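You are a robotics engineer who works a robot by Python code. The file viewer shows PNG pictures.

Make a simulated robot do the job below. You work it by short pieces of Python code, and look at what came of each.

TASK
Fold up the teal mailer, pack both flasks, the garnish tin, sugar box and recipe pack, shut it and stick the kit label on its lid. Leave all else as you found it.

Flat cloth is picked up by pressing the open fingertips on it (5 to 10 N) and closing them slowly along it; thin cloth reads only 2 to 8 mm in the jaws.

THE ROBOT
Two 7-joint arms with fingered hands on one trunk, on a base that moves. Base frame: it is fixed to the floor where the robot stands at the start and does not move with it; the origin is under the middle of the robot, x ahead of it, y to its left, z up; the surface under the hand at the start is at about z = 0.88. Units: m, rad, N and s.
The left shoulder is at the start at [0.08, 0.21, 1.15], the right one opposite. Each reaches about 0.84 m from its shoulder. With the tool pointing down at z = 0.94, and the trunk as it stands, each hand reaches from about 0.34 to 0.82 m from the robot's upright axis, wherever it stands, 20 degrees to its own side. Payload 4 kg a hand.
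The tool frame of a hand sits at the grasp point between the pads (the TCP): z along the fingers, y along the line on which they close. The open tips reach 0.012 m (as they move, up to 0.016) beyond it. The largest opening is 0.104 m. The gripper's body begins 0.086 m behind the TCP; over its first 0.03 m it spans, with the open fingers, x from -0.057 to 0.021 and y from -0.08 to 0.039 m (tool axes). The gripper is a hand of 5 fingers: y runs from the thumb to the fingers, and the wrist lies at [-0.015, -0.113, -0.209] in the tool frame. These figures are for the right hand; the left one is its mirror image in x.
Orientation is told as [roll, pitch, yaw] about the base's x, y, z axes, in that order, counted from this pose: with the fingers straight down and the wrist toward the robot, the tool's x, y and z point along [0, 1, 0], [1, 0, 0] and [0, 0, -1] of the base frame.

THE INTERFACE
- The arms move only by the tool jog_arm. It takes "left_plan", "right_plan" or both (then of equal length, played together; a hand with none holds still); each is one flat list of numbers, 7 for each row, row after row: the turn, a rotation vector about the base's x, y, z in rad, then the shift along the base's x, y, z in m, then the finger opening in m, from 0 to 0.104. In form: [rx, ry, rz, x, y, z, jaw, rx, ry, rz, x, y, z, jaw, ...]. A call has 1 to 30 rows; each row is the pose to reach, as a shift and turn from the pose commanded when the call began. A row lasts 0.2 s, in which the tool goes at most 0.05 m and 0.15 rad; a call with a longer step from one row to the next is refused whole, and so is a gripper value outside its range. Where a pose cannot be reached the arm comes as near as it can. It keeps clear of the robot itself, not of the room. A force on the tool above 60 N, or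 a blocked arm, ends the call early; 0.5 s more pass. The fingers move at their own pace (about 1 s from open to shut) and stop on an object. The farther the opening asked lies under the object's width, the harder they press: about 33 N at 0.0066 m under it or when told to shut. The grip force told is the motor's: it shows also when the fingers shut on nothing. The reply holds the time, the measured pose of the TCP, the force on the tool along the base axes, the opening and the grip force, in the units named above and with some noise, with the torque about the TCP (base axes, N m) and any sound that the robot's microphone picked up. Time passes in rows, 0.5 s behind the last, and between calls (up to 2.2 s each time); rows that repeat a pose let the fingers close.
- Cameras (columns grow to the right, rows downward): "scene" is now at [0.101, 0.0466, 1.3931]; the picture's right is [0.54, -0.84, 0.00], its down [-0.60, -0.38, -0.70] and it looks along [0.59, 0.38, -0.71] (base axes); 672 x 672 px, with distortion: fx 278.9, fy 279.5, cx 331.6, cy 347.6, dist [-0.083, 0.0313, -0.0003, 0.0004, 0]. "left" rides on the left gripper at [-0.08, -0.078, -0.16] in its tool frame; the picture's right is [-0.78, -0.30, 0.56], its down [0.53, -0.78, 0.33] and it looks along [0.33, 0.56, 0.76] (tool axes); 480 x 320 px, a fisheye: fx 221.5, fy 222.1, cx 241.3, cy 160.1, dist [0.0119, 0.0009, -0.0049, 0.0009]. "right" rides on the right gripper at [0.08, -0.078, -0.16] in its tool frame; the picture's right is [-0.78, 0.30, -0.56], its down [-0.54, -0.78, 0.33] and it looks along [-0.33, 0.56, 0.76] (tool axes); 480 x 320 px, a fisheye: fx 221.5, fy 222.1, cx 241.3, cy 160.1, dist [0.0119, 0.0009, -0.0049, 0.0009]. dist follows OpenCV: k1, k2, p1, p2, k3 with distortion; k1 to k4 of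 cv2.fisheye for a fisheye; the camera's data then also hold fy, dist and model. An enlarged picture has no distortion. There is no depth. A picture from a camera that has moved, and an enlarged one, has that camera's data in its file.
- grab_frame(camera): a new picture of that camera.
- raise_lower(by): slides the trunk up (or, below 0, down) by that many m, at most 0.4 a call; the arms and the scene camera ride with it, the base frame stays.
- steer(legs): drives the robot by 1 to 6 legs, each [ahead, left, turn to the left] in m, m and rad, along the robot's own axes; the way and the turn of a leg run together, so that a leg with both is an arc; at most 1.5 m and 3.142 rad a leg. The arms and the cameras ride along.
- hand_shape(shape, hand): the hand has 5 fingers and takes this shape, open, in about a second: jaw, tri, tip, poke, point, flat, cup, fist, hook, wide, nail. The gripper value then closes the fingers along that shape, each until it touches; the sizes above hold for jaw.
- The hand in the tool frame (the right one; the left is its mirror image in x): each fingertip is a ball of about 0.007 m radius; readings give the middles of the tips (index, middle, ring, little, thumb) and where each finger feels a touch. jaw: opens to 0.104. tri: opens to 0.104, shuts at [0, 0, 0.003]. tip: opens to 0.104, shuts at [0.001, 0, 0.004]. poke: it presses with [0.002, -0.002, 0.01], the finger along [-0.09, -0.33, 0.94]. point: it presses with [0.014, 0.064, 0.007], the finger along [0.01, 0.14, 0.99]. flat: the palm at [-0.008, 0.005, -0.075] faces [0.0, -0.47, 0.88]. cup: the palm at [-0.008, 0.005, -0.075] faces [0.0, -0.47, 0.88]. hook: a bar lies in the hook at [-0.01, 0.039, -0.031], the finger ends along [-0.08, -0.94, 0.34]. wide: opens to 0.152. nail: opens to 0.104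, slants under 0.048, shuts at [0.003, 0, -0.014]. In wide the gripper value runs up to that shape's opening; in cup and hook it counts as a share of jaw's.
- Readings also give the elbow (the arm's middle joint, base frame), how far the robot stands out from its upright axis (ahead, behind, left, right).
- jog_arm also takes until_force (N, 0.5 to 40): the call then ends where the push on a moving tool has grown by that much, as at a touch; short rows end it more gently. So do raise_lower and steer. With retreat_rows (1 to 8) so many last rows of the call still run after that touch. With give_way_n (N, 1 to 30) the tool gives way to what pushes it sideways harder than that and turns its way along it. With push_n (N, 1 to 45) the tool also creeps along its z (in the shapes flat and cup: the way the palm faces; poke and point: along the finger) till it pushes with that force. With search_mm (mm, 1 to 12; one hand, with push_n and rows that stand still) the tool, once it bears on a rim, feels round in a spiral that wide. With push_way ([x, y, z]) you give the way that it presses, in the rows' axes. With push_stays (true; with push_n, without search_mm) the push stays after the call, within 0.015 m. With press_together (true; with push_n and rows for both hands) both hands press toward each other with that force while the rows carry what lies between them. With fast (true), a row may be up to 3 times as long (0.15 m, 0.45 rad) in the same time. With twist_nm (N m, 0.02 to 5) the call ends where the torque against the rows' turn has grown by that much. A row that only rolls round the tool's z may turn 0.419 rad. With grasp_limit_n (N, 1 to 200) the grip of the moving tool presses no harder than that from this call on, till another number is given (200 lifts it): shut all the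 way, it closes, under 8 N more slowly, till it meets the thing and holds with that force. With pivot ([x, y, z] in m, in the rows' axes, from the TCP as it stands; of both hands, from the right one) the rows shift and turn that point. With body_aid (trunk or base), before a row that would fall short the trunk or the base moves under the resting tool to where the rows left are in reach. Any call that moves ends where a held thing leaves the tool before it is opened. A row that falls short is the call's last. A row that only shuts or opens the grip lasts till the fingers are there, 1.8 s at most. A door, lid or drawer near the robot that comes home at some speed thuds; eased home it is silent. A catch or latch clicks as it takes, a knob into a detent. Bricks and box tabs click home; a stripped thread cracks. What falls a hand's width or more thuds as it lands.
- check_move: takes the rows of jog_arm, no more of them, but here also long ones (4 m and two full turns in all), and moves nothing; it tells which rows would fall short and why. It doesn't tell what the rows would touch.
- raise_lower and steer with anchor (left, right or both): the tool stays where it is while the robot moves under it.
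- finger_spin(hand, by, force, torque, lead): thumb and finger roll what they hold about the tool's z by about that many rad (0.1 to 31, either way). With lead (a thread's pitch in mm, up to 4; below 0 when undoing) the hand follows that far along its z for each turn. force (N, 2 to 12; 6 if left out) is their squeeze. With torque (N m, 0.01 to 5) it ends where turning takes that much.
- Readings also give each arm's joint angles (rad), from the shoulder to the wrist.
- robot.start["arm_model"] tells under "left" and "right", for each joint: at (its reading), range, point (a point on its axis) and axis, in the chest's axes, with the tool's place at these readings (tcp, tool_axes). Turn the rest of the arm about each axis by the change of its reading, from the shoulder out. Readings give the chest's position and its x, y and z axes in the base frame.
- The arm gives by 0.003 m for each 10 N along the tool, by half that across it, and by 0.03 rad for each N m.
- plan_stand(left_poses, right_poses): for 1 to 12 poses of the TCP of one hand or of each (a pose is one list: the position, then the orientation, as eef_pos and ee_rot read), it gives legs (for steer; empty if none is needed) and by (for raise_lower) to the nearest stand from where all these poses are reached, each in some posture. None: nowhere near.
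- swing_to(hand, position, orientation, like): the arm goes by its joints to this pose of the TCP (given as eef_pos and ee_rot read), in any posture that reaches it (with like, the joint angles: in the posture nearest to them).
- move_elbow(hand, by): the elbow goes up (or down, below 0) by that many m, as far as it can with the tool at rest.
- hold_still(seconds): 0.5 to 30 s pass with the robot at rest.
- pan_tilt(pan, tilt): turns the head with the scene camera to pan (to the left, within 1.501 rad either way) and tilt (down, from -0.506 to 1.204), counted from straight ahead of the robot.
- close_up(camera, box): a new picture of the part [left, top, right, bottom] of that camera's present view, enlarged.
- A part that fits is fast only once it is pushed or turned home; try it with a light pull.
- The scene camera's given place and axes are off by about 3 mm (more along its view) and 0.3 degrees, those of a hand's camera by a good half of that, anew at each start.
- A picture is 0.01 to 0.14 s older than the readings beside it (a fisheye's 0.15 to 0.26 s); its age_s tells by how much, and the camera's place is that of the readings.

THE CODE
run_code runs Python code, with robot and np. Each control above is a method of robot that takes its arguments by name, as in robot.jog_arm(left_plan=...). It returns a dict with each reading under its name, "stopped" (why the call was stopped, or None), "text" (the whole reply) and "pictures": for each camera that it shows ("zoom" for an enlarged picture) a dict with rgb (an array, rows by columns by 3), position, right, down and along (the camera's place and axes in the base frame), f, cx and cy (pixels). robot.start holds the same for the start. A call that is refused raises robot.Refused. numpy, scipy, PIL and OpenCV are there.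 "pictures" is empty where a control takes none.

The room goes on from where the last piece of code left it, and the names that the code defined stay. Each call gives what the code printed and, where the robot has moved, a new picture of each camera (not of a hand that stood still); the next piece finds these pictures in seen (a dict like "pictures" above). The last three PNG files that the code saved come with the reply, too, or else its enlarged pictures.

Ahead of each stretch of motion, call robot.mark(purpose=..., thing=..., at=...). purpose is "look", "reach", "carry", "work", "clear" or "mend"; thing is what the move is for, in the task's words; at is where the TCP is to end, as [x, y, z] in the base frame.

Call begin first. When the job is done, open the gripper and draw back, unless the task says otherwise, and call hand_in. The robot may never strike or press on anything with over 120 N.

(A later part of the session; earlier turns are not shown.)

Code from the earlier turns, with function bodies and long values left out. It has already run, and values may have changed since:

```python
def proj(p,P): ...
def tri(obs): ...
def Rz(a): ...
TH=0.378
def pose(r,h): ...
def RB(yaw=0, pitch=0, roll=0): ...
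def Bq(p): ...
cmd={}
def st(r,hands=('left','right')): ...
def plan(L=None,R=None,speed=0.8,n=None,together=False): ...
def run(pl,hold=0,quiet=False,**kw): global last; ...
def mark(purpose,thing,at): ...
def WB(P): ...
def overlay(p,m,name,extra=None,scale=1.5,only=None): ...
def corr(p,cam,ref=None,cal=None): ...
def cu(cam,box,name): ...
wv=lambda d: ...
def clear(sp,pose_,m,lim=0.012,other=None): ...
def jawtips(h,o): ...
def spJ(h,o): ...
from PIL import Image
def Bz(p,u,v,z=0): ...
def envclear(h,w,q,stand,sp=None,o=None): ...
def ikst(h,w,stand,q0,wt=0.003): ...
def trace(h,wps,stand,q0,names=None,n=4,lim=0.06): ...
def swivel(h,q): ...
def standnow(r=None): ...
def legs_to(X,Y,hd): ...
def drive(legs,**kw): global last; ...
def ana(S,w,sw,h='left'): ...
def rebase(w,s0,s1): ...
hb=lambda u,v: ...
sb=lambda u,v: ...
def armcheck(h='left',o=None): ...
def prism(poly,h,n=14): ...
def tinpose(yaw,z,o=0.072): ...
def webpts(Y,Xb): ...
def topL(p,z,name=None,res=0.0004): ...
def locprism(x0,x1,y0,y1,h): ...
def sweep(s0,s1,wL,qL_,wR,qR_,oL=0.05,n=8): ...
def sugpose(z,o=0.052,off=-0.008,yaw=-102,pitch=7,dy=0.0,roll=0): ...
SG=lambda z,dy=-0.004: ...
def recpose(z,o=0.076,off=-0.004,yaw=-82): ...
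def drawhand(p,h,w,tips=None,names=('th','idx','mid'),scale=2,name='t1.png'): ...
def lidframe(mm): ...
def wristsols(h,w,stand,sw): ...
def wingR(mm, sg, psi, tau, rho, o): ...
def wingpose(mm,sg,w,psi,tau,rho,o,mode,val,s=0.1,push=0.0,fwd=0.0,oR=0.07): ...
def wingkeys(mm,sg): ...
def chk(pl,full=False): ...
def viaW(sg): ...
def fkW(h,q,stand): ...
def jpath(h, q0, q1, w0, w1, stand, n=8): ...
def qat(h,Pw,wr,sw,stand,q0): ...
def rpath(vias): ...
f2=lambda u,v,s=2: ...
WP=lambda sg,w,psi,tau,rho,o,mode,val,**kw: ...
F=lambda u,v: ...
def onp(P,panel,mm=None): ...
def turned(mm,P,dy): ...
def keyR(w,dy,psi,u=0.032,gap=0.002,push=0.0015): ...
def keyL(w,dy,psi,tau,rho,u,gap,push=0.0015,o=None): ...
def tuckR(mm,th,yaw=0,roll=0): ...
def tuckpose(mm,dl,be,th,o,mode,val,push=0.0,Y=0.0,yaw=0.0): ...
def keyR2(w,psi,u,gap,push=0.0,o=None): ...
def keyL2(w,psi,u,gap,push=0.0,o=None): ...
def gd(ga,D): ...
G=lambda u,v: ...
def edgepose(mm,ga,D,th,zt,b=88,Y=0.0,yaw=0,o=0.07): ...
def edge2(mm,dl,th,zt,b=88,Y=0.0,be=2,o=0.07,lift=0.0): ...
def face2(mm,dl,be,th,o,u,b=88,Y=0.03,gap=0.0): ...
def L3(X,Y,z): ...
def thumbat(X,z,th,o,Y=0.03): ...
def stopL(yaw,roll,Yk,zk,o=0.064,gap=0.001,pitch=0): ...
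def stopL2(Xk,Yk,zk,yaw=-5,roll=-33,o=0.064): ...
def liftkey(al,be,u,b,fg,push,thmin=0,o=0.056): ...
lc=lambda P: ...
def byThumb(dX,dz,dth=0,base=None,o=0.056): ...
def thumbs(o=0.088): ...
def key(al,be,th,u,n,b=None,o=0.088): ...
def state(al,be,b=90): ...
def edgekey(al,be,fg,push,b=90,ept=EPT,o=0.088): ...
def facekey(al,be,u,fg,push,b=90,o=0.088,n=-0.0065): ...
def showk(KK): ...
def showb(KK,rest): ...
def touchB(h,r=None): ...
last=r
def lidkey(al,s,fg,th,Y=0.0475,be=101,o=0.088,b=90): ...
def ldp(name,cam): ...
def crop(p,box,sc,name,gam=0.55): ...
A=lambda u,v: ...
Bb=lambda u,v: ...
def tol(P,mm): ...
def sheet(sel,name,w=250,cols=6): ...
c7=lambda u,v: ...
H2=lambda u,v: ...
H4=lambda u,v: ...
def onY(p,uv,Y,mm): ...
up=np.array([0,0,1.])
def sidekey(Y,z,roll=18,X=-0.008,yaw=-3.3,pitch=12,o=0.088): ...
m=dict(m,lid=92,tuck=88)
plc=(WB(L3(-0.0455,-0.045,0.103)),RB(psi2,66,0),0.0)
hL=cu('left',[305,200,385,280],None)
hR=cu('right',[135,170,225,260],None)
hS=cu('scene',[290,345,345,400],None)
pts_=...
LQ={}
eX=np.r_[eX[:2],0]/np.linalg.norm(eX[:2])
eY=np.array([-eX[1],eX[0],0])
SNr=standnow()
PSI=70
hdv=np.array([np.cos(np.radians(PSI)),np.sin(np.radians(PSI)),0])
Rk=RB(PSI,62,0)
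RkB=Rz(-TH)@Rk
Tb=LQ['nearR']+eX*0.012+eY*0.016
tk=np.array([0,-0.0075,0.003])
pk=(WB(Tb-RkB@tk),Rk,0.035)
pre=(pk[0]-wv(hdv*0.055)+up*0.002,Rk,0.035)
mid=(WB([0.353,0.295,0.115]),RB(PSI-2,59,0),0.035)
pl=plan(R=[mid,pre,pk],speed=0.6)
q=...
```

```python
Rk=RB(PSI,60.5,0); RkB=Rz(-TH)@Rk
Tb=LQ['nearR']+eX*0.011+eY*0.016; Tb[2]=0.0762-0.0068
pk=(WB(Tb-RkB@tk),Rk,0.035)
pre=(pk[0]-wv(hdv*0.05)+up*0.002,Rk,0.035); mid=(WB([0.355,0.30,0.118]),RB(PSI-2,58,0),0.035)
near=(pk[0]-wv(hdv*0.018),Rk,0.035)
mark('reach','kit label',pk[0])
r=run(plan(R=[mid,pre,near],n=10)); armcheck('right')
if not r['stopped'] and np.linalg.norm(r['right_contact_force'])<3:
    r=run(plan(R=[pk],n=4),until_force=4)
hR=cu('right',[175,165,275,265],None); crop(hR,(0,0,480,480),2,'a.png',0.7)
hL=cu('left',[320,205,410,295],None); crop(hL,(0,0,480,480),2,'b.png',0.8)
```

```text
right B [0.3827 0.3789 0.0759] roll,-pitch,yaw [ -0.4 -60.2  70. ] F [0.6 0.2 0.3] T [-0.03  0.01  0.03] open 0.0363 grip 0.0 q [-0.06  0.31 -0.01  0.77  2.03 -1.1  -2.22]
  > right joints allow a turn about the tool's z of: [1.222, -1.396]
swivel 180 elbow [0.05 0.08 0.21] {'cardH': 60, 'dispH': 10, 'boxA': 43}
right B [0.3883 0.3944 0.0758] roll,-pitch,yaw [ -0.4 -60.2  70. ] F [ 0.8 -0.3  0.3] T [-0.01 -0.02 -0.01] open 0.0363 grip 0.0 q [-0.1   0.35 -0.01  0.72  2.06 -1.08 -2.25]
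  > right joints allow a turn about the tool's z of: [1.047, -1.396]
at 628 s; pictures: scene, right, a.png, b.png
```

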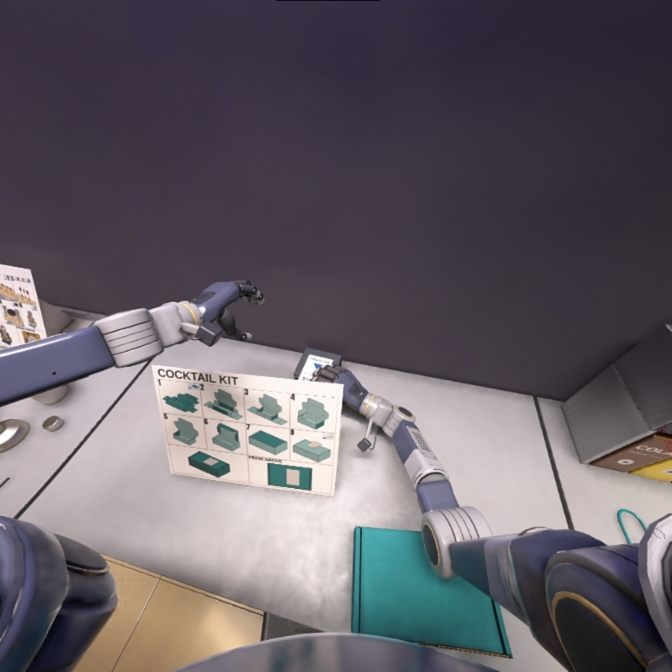

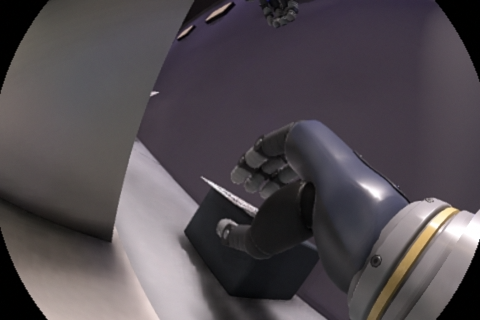

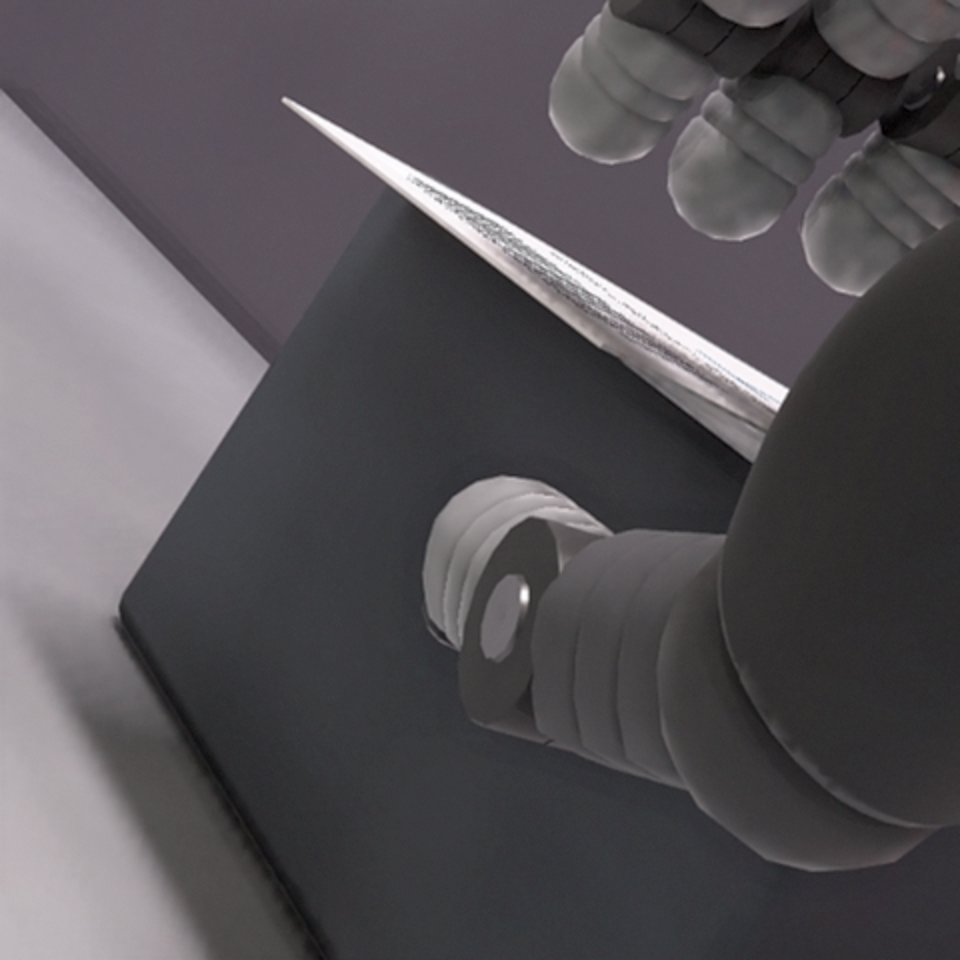

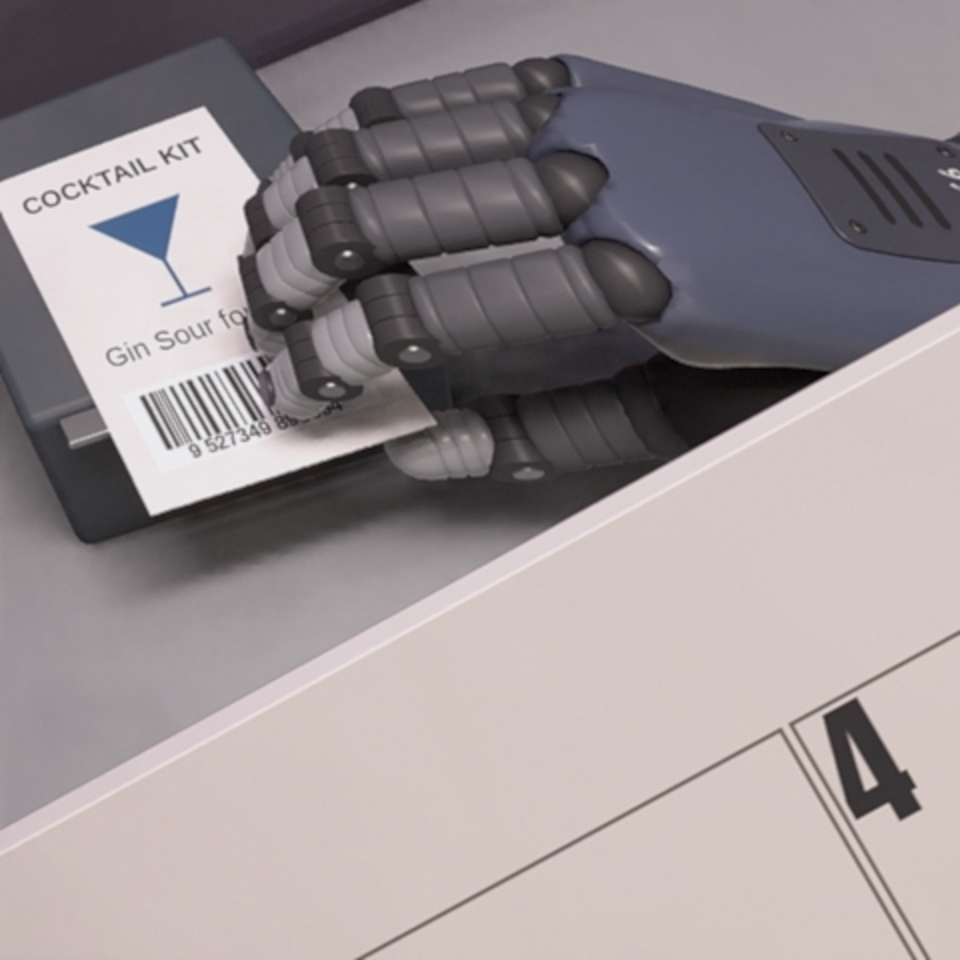

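```python
for k,v in {'nearR':[(hL,*H2(437,425)),(hR,*H2(600,346))],'nearL':[(hL,*H2(151,516)),(hR,*H2(283,98))]}.items():
    X,e=tri(v); print(k,Bq(X).round(4),e,LQ[k].round(4))
p,R=pose(last,'right'); T=Bq(p+np.array(last['right_fingertips'])@R.T)
print('tips',T.round(4)); print('in right cam',(proj(hR,WB(T))*2).round(0).tolist(),'left',(proj(hL,WB(T))*2).round(0).tolist())
T=Bq(p+jawtips('right',0.0)@R.T)-LQ['nearR']; print(np.c_[T@eX,T@eY,T[:,2]].round(4).tolist()); print(Bq(cmd['right'][0]),standnow())
```

```text
nearR [0.3792 0.3803 0.0742] [0.0004 0.0004] [0.378  0.3808 0.076 ]
nearL [0.3854 0.4564 0.0744] [0.0004 0.0004] [0.384  0.4568 0.0763]
tips [[0.3879 0.4117 0.0953]
 [0.4037 0.4047 0.0957]
 [0.4187 0.3963 0.0972]
 [0.4298 0.383  0.1066]
 [0.3852 0.3856 0.0533]]
in right cam [[586.0, 80.0], [713.0, 159.0], [843.0, 228.0], [1021.0, 240.0], [485.0, 533.0]] left [[289.0, 398.0], [274.0, 335.0], [266.0, 275.0], [279.0, 205.0], [409.0, 451.0]]
[[0.0053, 0.0227, 0.0039], [0.0216, 0.0181, 0.0039], [0.0362, 0.0108, 0.0068], [0.048, -0.0023, 0.0146], [0.0088, 0.013, -0.0086]]
[0.3906 0.3969 0.0774] (np.float64(-0.13944696993327613), np.float64(0.24764739565848046), np.float64(11.922613613064037), np.float64(0.4971))
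at 628 s; pictures: none, as the robot has not moved
```

```python
c=cmd['right']; pg=c[0]+wv(eX*0.0038+eY*0.003)
mark('reach','kit label',pg)
r=run({'right':[(c[0]+(pg-c[0])*0.7,c[1],0.026),(pg,c[1],0.014),(pg,c[1],0.0),(pg,c[1],0.0)]},grasp_limit_n=10)
print(last['right_fingertips'])
hR=cu('right',[175,165,275,265],None); crop(hR,(0,0,480,480),2,'a.png',0.7)
hL=cu('left',[310,200,400,290],None); crop(hL,(0,0,480,480),2,'b.png',0.8)
```

```text
right B [0.3942 0.3993 0.0798] roll,-pitch,yaw [ -0.7 -60.5  70.4] F [-0.3  0.3  4.1] T [ 0.03 -0.1   0.  ] open 0.0 grip 10.1 q [-0.1   0.37 -0.01  0.7   2.06 -1.08 -2.25]
  > left_mean force: [0.17, -0.02, -0.35]
  > right_mean force: [-0.37, -0.65, 3.44]
  > right_touch: [[0.0054, -0.001, 0.0061], [-0.0114, 0.001, 0.0067], [-0.025, 0.0003, 0.0015], -, [0.0009, -0.0015, 0.0014]]
  > right joints allow a turn about the tool's z of: [1.222, -1.222]
[[0.0058, 0.0042, 0.0039], [-0.0114, 0.0059, 0.0033], [-0.0271, 0.0049, -0.0004], [-0.0433, 0.0016, -0.0118], [0.0001, -0.0073, 0.0019]]
at 631 s; pictures: scene, right, a.png, b.png
```

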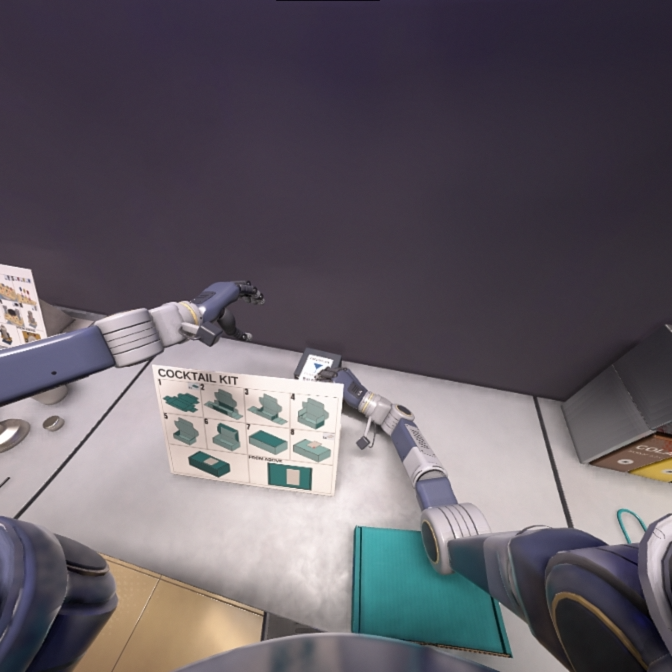

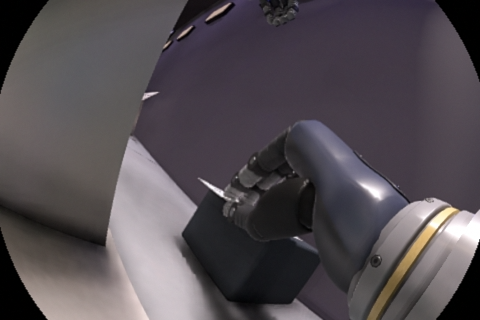

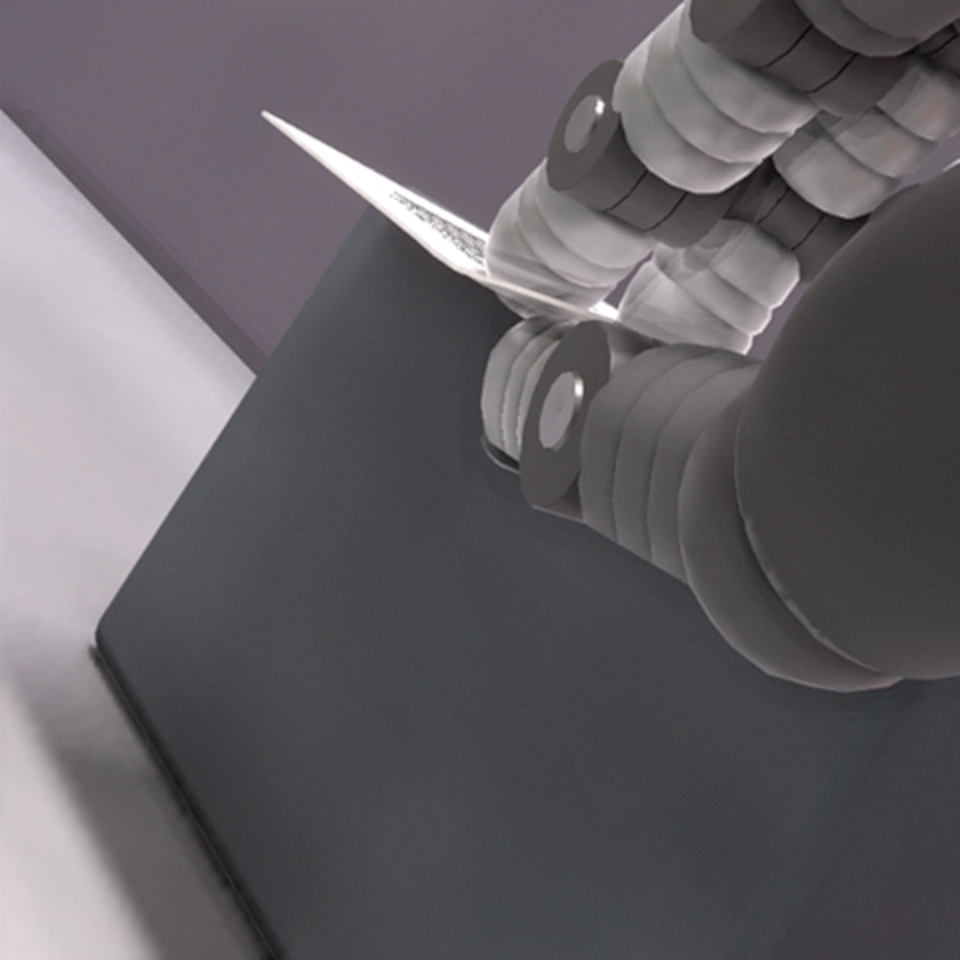

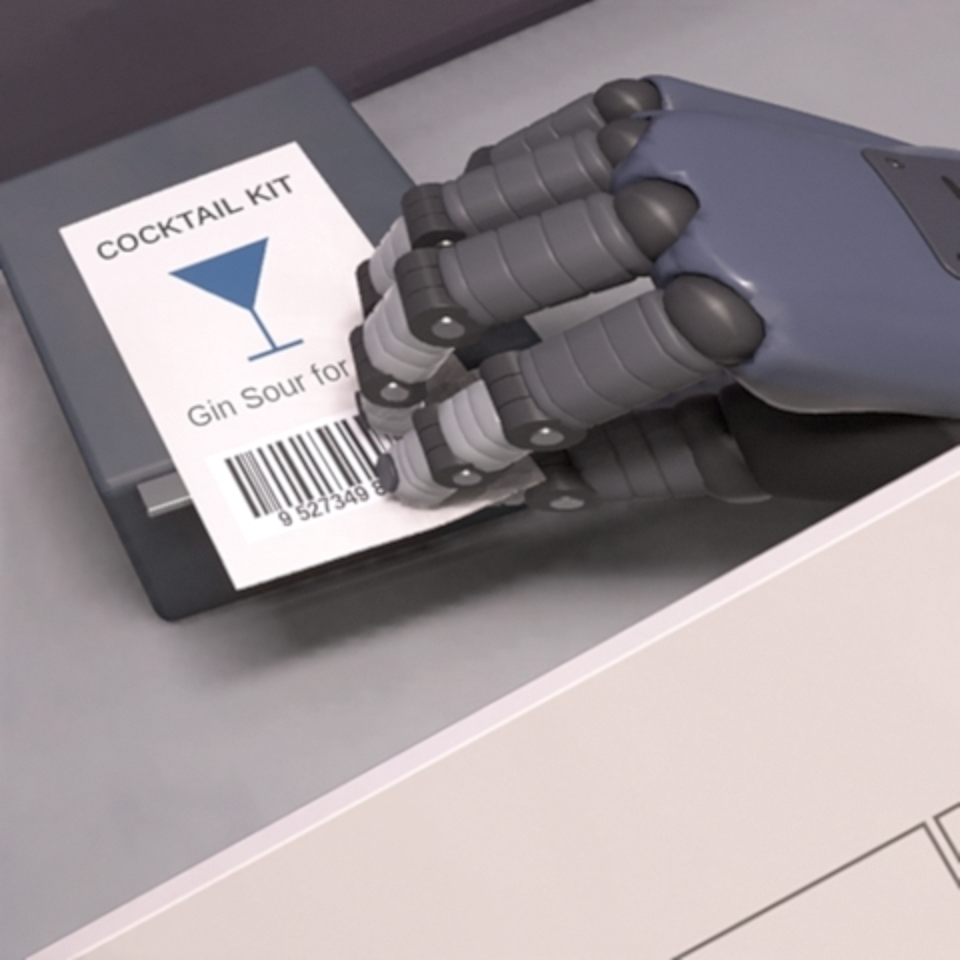

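```python
c=cmd['right']
mark('carry','kit label',plc[0])
r=run({'right':[(c[0]+up*d+wv(eX)*0.25*max(d-0.006,0),c[1],0.0) for d in np.arange(1,8)*0.005]},until_force=9)
print(last['right_fingertips'])
hR=cu('right',[150,150,300,300],None); crop(hR,(0,0,480,480),2,'a.png',0.7)
hL=cu('left',[305,190,405,290],None); crop(hL,(0,0,480,480),2,'b.png',0.8)
```

```text
right B [0.4015 0.3999 0.1103] roll,-pitch,yaw [ -0.3 -60.3  70. ] F [0.1 0.4 0.1] T [ 0.01 -0.   -0.03] open 0.0 grip 10.2 q [-0.09  0.34 -0.03  0.85  2.   -1.02 -2.12]
  > right_touch: [[0.0055, -0.0012, 0.0025], [-0.0093, -0.0019, 0.0045], [-0.0256, -0.0019, -0.0009], -, [0.0, -0.0011, 0.0023]]
  > right joints allow a turn about the tool's z of: [1.92, -1.571]
[[0.0046, 0.0044, 0.0045], [-0.012, 0.0041, 0.0044], [-0.0268, 0.0038, -0.0013], [-0.0433, 0.0016, -0.0118], [0.0001, -0.0073, 0.0019]]
at 633 s; pictures: scene, right, a.png, b.png
```

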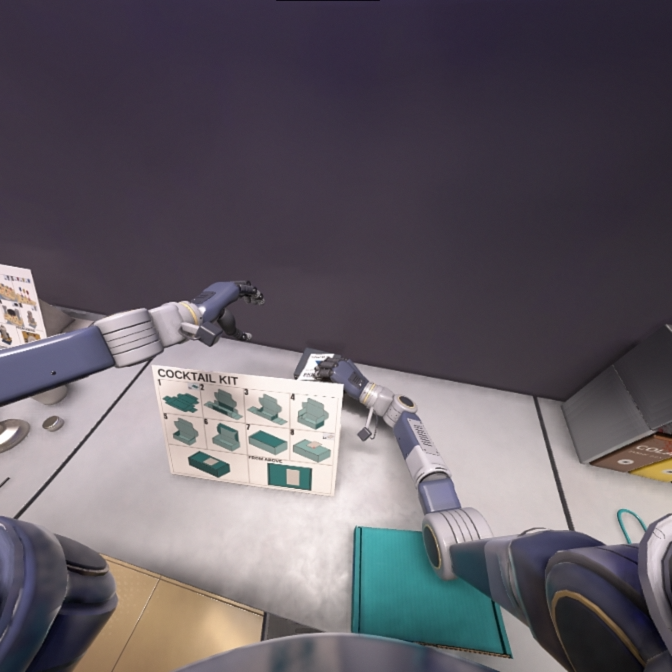

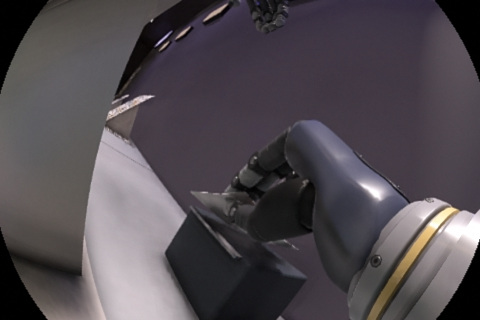

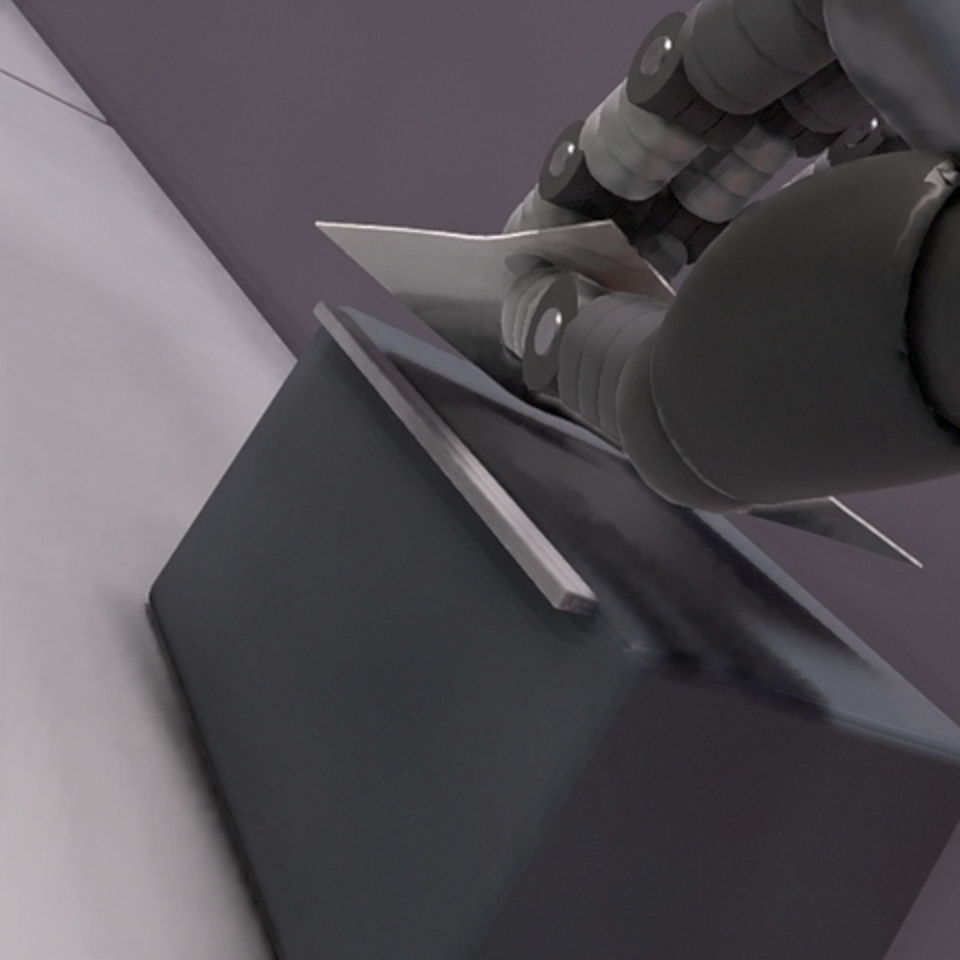

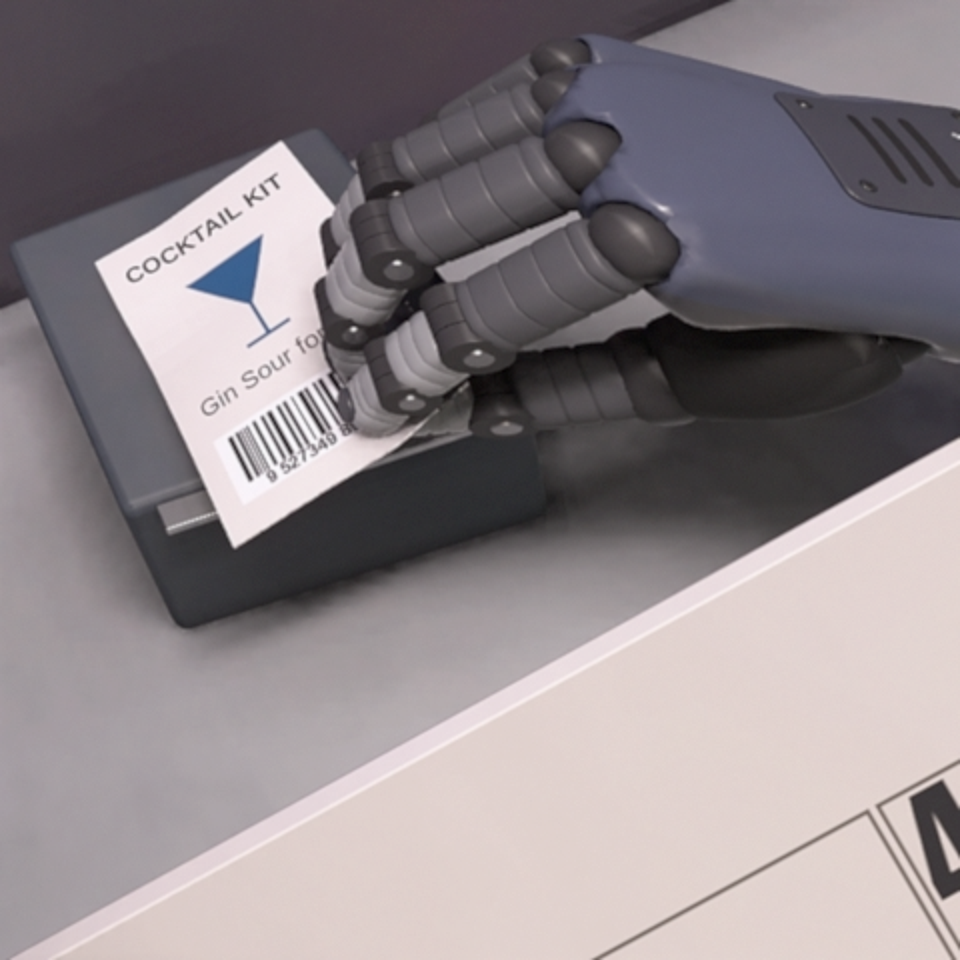

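```python
c=cmd['right']; SNr=standnow()
u1=(c[0]+up*0.022+wv([-0.004,-0.006,0]),c[1],0.0)
u2=(WB([0.375,0.33,0.152]),RB(PSI+2,61,0),0.0)
psi2=PSI+m['yaw']+4.5
for SF in [(-0.45,0.02,8,SNr[3]),(-0.44,0.04,12,SNr[3])]:
    tgt=(WB(L3(-0.045,-0.055,0.16)),RB(psi2,63,0),0.0); out=rebase(tgt,SF,SNr); print(SF,'out',Bq(out[0]))
    pl=plan(R=[u1,u2,out],speed=0.6); q=np.array(last['right_joint angles'])
    for w in pl['right']:
        ok,q=ikst('right',w,SNr,q); cc,pts=envclear('right',w,q,SNr); print(ok,Bq(w[0]).round(3),pts[3].round(2),{k:int(v*1000) for k,v in cc.items() if v<0.06})
    print(q.round(2)); print(chk(pl))
    sweep(SNr,SF,pose(last,'left')+(0.064,),np.array(last['left_joint angles']),out,q,oL=0.064,n=10)
    trace('right',[tgt,(WB(L3(-0.045,-0.045,0.098)),RB(psi2,68,0),0.0)],SF,q)
    trace('left',[rebase(pose(last,'left')+(0.064,),SNr,SF),(WB(L3(0.0,0.02,0.09)),RB(-60,10,0),0.0)],SF,np.array(last['left_joint angles']))
```

```text
(-0.45, 0.02, 8, np.float64(0.49660000000000004)) out [0.2738 0.2929 0.16  ]
True [0.4   0.397 0.126] [0.06 0.08 0.21] {'cardH': 43, 'dispH': 32, 'boxA': 59}
True [0.395 0.386 0.139] [0.05 0.07 0.2 ] {'cardH': 50, 'dispH': 45, 'boxA': 58}
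True [0.386 0.36  0.147] [0.03 0.07 0.2 ] {'dispH': 57, 'boxA': 54}
True [0.377 0.334 0.151] [0.02 0.06 0.2 ] {'boxA': 51}
True [0.365 0.316 0.154] [0.02 0.06 0.2 ] {'boxA': 51}
True [0.345 0.304 0.157] [0.01 0.06 0.2 ] {'boxA': 50}
True [0.318 0.296 0.159] [-0.    0.06  0.2 ] {'cardH': 51, 'boxA': 49}
True [0.289 0.293 0.16 ] [-0.02  0.06  0.2 ] {'cardH': 33, 'boxA': 45}
True [0.274 0.293 0.16 ] [-0.03  0.06  0.2 ] {'cardH': 23, 'boxA': 44}
[ 0.19  0.04  0.02  1.32  1.75 -1.53 -1.79]
every row is in reach
0.00 69 cardH 4 cardH | 0.11 52 cardH 8 cardH | 0.22 53 cardH 35 boxA | 0.33 70 cardH 34 boxA | 0.44 83 cardH 31 boxA | 0.56 94 cardH 21 boxH | 0.67 113 cardH 16 boxH | 0.78 138 cardH 17 boxH | 0.89 167 cardH 19 boxH | 1.00 198 cardH 20 boxH | 
arrives [0.061  0.2548 0.3444]
0 True [ 0.19  0.04  0.02  1.32  1.75 -1.53 -1.79] elb [-0.35 -0.18  0.2 ] d 0.45 {}
1 True [ 0.16  0.12  0.01  0.96  1.85 -1.6  -2.08] elb [-0.33 -0.18  0.2 ] d 0.51 {'boxH': 0}
0 True [ 1.18  1.7  -1.78  1.97  0.63 -0.32  1.33] elb [-0.35  0.53  0.54] d 0.30 {}
1 True [ 0.52  1.5  -2.37  1.51  0.37  0.11  1.06] elb [-0.17  0.43  0.49] d 0.41 {'boxH': -2}
(-0.44, 0.04, 12, np.float64(0.49660000000000004)) out [0.266  0.2439 0.16  ]
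True [0.4   0.397 0.126] [0.06 0.08 0.21] {'cardH': 43, 'dispH': 32, 'boxA': 59}
True [0.395 0.386 0.139] [0.05 0.07 0.2 ] {'cardH': 49, 'dispH': 45, 'boxA': 58}
True [0.386 0.361 0.147] [0.03 0.07 0.2 ] {'dispH': 57, 'boxA': 55}
True [0.376 0.333 0.152] [0.02 0.06 0.2 ] {'boxA': 51}
True [0.365 0.311 0.154] [0.01 0.06 0.2 ] {'boxA': 50}
True [0.348 0.292 0.156] [0.   0.06 0.2 ] {'boxA': 49}
True [0.327 0.275 0.158] [-0.01  0.06  0.2 ] {'boxA': 48}
True [0.302 0.26  0.159] [-0.02  0.06  0.2 ] {'boxA': 44}
True [0.279 0.249 0.16 ] [-0.04  0.06  0.2 ] {'cardH': 57, 'boxA': 44}
True [0.266 0.244 0.16 ] [-0.05  0.06  0.2 ] {'cardH': 55, 'boxA': 43}
[ 0.28 -0.02  0.11  1.38  1.74 -1.64 -1.77]
every row is in reach
0.00 69 cardH 30 cardH | 0.11 52 cardH 39 boxA | 0.22 53 cardH 36 boxA | 0.33 72 cardH 38 boxA | 0.44 84 cardH 39 boxH | 0.56 95 cardH 17 boxH | 0.67 115 cardH 16 boxH | 0.78 141 cardH 17 boxH | 0.89 170 cardH 19 boxH | 1.00 201 cardH 20 boxH | 
arrives [0.0533 0.3099 0.3444]
0 True [ 0.28 -0.02  0.11  1.38  1.74 -1.64 -1.77] elb [-0.35 -0.15  0.2 ] d 0.44 {}
1 True [ 0.26  0.05  0.1   1.03  1.8  -1.69 -2.05] elb [-0.32 -0.15  0.2 ] d 0.50 {'boxH': 0}
0 True [ 1.18  1.7  -1.78  1.97  0.63 -0.32  1.33] elb [-0.37  0.56  0.54] d 0.30 {}
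1 True [ 0.38  1.49 -2.35  1.5   0.4   0.08  1.07] elb [-0.17  0.44  0.49] d 0.41 {'boxH': -2}
at 633 s; pictures: scene
```

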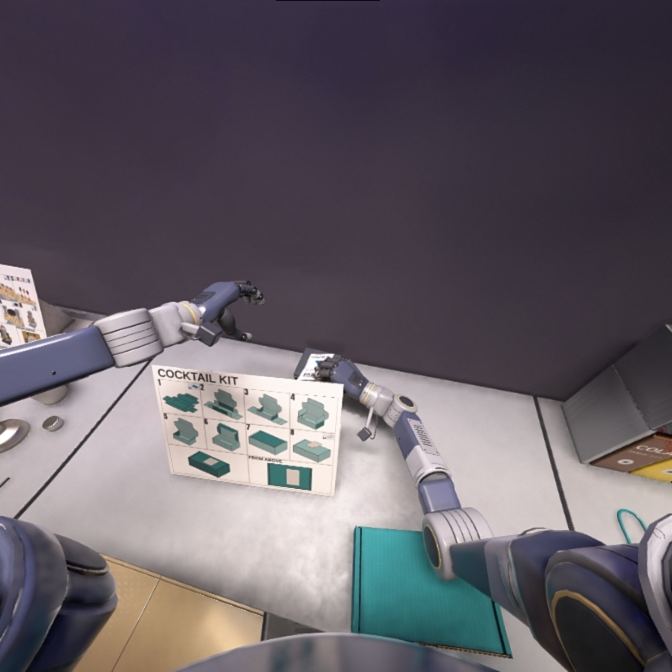

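```python
SF=(-0.44,0.04,12,SNr[3])
u2=(WB([0.378,0.33,0.16]),RB(PSI+2,61,0),0.0)
out=(WB([0.305,0.22,0.185]),RB(psi2,62,0),0.0)
pl=plan(R=[u1,u2,out],n=12); q=np.array(last['right_joint angles']); mn=1
for w in pl['right']:
    ok,q=ikst('right',w,SNr,q); cc,pts=envclear('right',w,q,SNr); mn=min(mn,min(cc.values()))
t=chk(pl); print(mn,t)
mark('carry','kit label',plc[0])
if mn>0.028 and 'every row' in t:
    r=run(pl); armcheck('right')
    sweep(standnow(),SF,pose(last,'left')+(0.064,),np.array(last['left_joint angles']),pose(last,'right')+(0.0,),np.array(last['right_joint angles']),oL=0.064,n=10)
hR=cu('right',[165,150,315,300],None); crop(hR,(0,0,480,480),2,'a.png',0.7)
hS=cu('scene',[320,345,410,435],'b.png'); hL=cu('left',[305,190,405,290],'c.png')
```

```text
0.029187377243942526 every row is in reach
right B [0.3036 0.2192 0.1838] roll,-pitch,yaw [  0.1 -61.8  81.3] F [-0.2 -0.2  0.7] T [-0.01 -0.03  0.  ] open 0.0 grip 9.9 q [ 0.34  0.1   0.12  1.35  1.7  -1.7  -1.67]
  > right_touch: [[0.0063, -0.0001, 0.003], [-0.0094, -0.0015, 0.0033], [-0.0271, -0.0024, -0.0006], -, [0.0003, -0.0003, 0.003]]
  > right joints allow a turn about the tool's z of: [4.014, -1.745]
swivel -179 elbow [-0.01  0.06  0.2 ] {'cardH': 89, 'boxA': 53, 'boxH': 117}
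0.00 69 cardH 53 boxA | 0.11 52 cardH 55 boxA | 0.22 53 cardH 53 boxA | 0.33 72 cardH 58 boxA | 0.44 84 cardH 59 boxA | 0.56 95 cardH 56 boxH | 0.67 116 cardH 39 boxH | 0.78 142 cardH 40 boxH | 0.89 171 cardH 41 boxH | 1.00 202 cardH 42 boxH | 
arrives [0.0517 0.3084 0.3436]
at 636 s; pictures: scene, right, a.png, b.png, c.png
```

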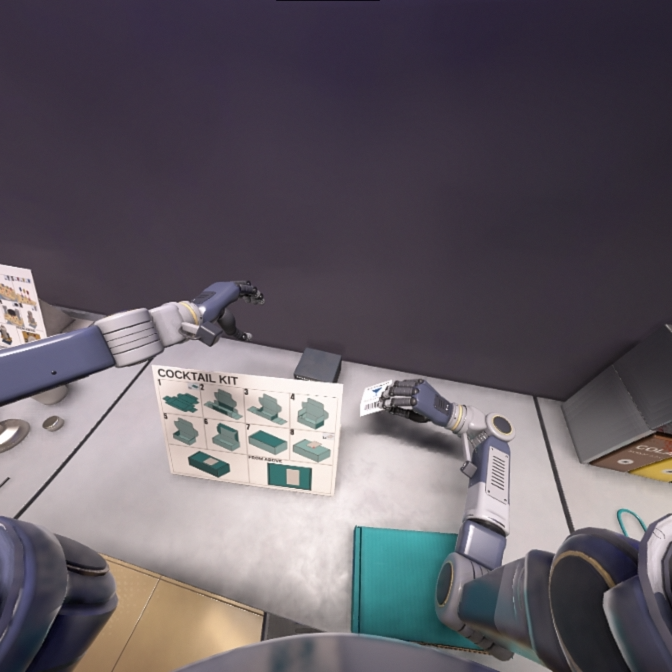

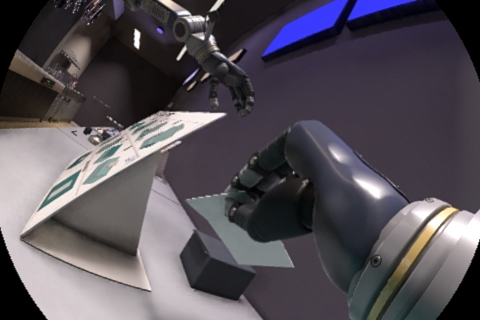

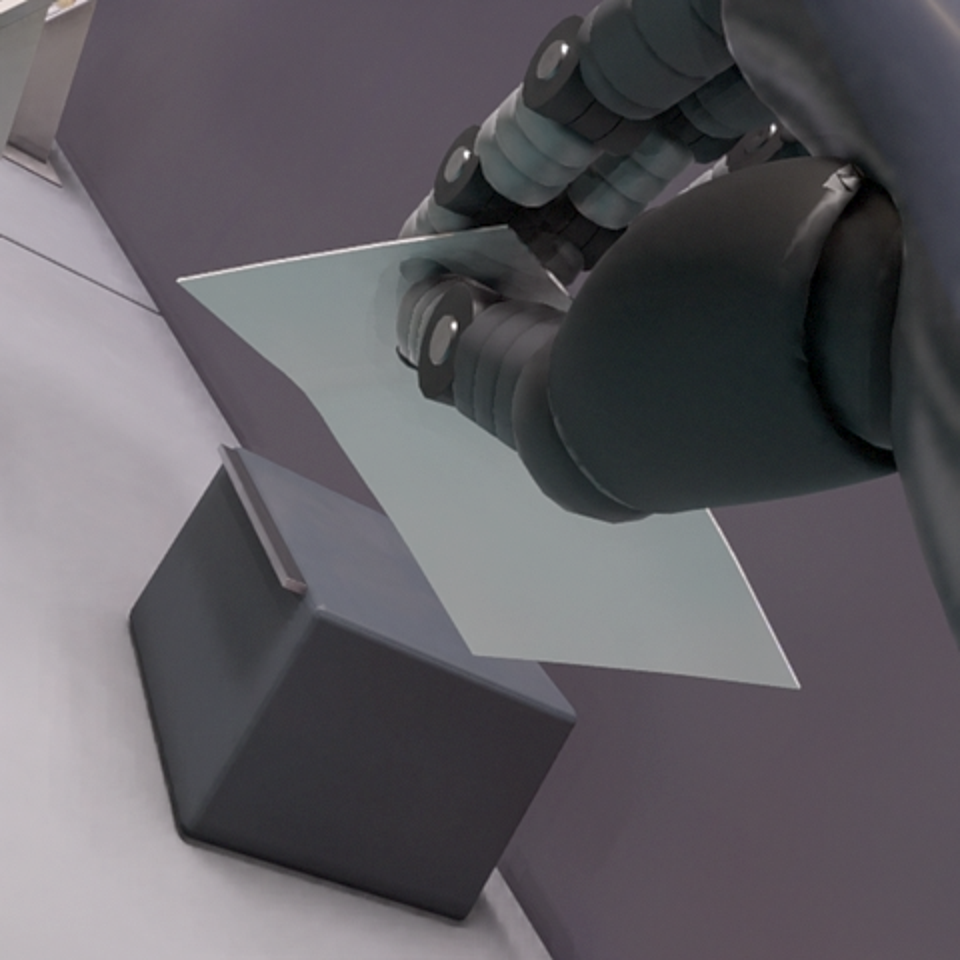

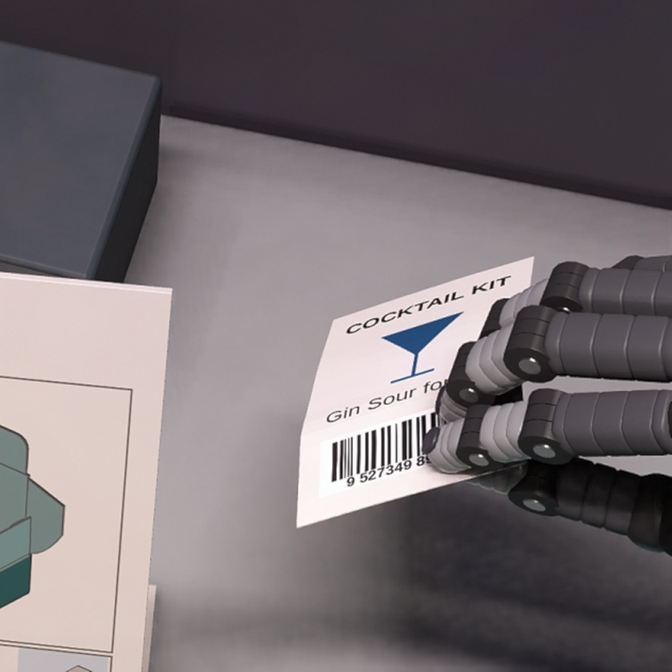

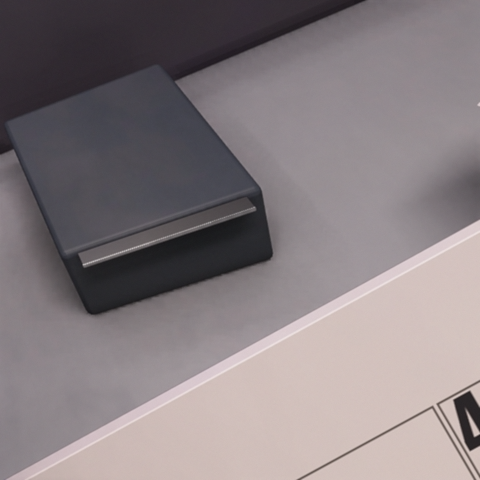

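```python
p,R=pose(last,'right'); LT={}
for k,v in {'nearL':[(hS,297,527),(hR,*H2(178,280))],'kinkL':[(hS,301,437),(hR,*H2(302,390))],'farL':[(hS,333,320),(hR,*H2(473,655))],'farR':[(hS,533,257),(hR,*H2(800,688))]}.items():
    X,e=tri(v); LT[k]=R.T@(X-p); print(k,Bq(X).round(4),e,'tool',LT[k].round(4))
print(np.linalg.norm(LT['farL']-LT['farR']),np.linalg.norm(LT['farL']-LT['kinkL'])+np.linalg.norm(LT['nearL']-LT['kinkL']))
print('bar',Bz(hL,255,208,0.0758).round(4),LQ['barR'].round(4))
```

```text
nearL [0.2814 0.2657 0.1558] [0.0009 0.0009] tool [ 0.029  -0.0046  0.0508]
kinkL [0.3181 0.2688 0.147 ] [0.0009 0.0009] tool [-0.0068 -0.0082  0.0625]
farL [0.388  0.264  0.1126] [0.0009 0.0009] tool [-0.0767 -0.0358  0.0838]
farR [0.4018 0.1995 0.1524] [0.0016 0.0016] tool [-0.1001 -0.0299  0.0106]
0.07704049841168478 0.11591005392163803
bar [0.4021 0.3683 0.0758] [0.4014 0.3672 0.0758]
at 636 s; pictures: none, as the robot has not moved
```

```python
mark('carry','kit label',plc[0])
r=drive([legs_to(*SF[:3])]); st(r); armcheck('left'); armcheck('right')
g=corr(robot.grab_frame(camera='scene')['pictures']['scene'],'scene'); uv=proj(g,WB(L3(0,0,0.05)))[0]; print(uv)
BOX=[int(uv[0]-85),int(uv[1]-85),int(uv[0]+85),int(uv[1]+85)]
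zs=cu('scene',BOX,None); overlay(zs,m,'a.png',only=['f','b','lid'])
hR=cu('right',[100,120,310,320],None); overlay(hR,m,'b.png',scale=2,only=['f','b','lid'])
```

```text
stand [-0.442  0.034 12.018  0.497] None []
left B [0.0523 0.304  0.3458] roll,-pitch,yaw [-14.8 -28.1  -1.9] F [-0.9  0.1  0.6] T [ 0.06 -0.04  0.01] open 0.063 grip 0.0 q [ 1.18  1.69 -1.78  1.97  0.62 -0.34  1.33]
right B [0.0032 0.0093 0.1847] roll,-pitch,yaw [ -0.4 -61.9  81.7] F [-0.9 -0.6  0. ] T [-0.02 -0.   -0.04] open 0.0 grip 10.5 q [ 0.34  0.11  0.12  1.35  1.7  -1.69 -1.67]
  > right_touch: [[0.0069, 0.0007, 0.0033], [-0.0095, -0.0018, 0.0025], [-0.0262, -0.0017, -0.0015], -, [-0.0005, -0.001, 0.0032]]
swivel 78 elbow [-0.38  0.55  0.54] {}
swivel -179 elbow [-0.31 -0.16  0.2 ] {'boxH': 87}
[342.0868 423.6985]
at 638 s; pictures: scene, right, left, a.png, b.png
```

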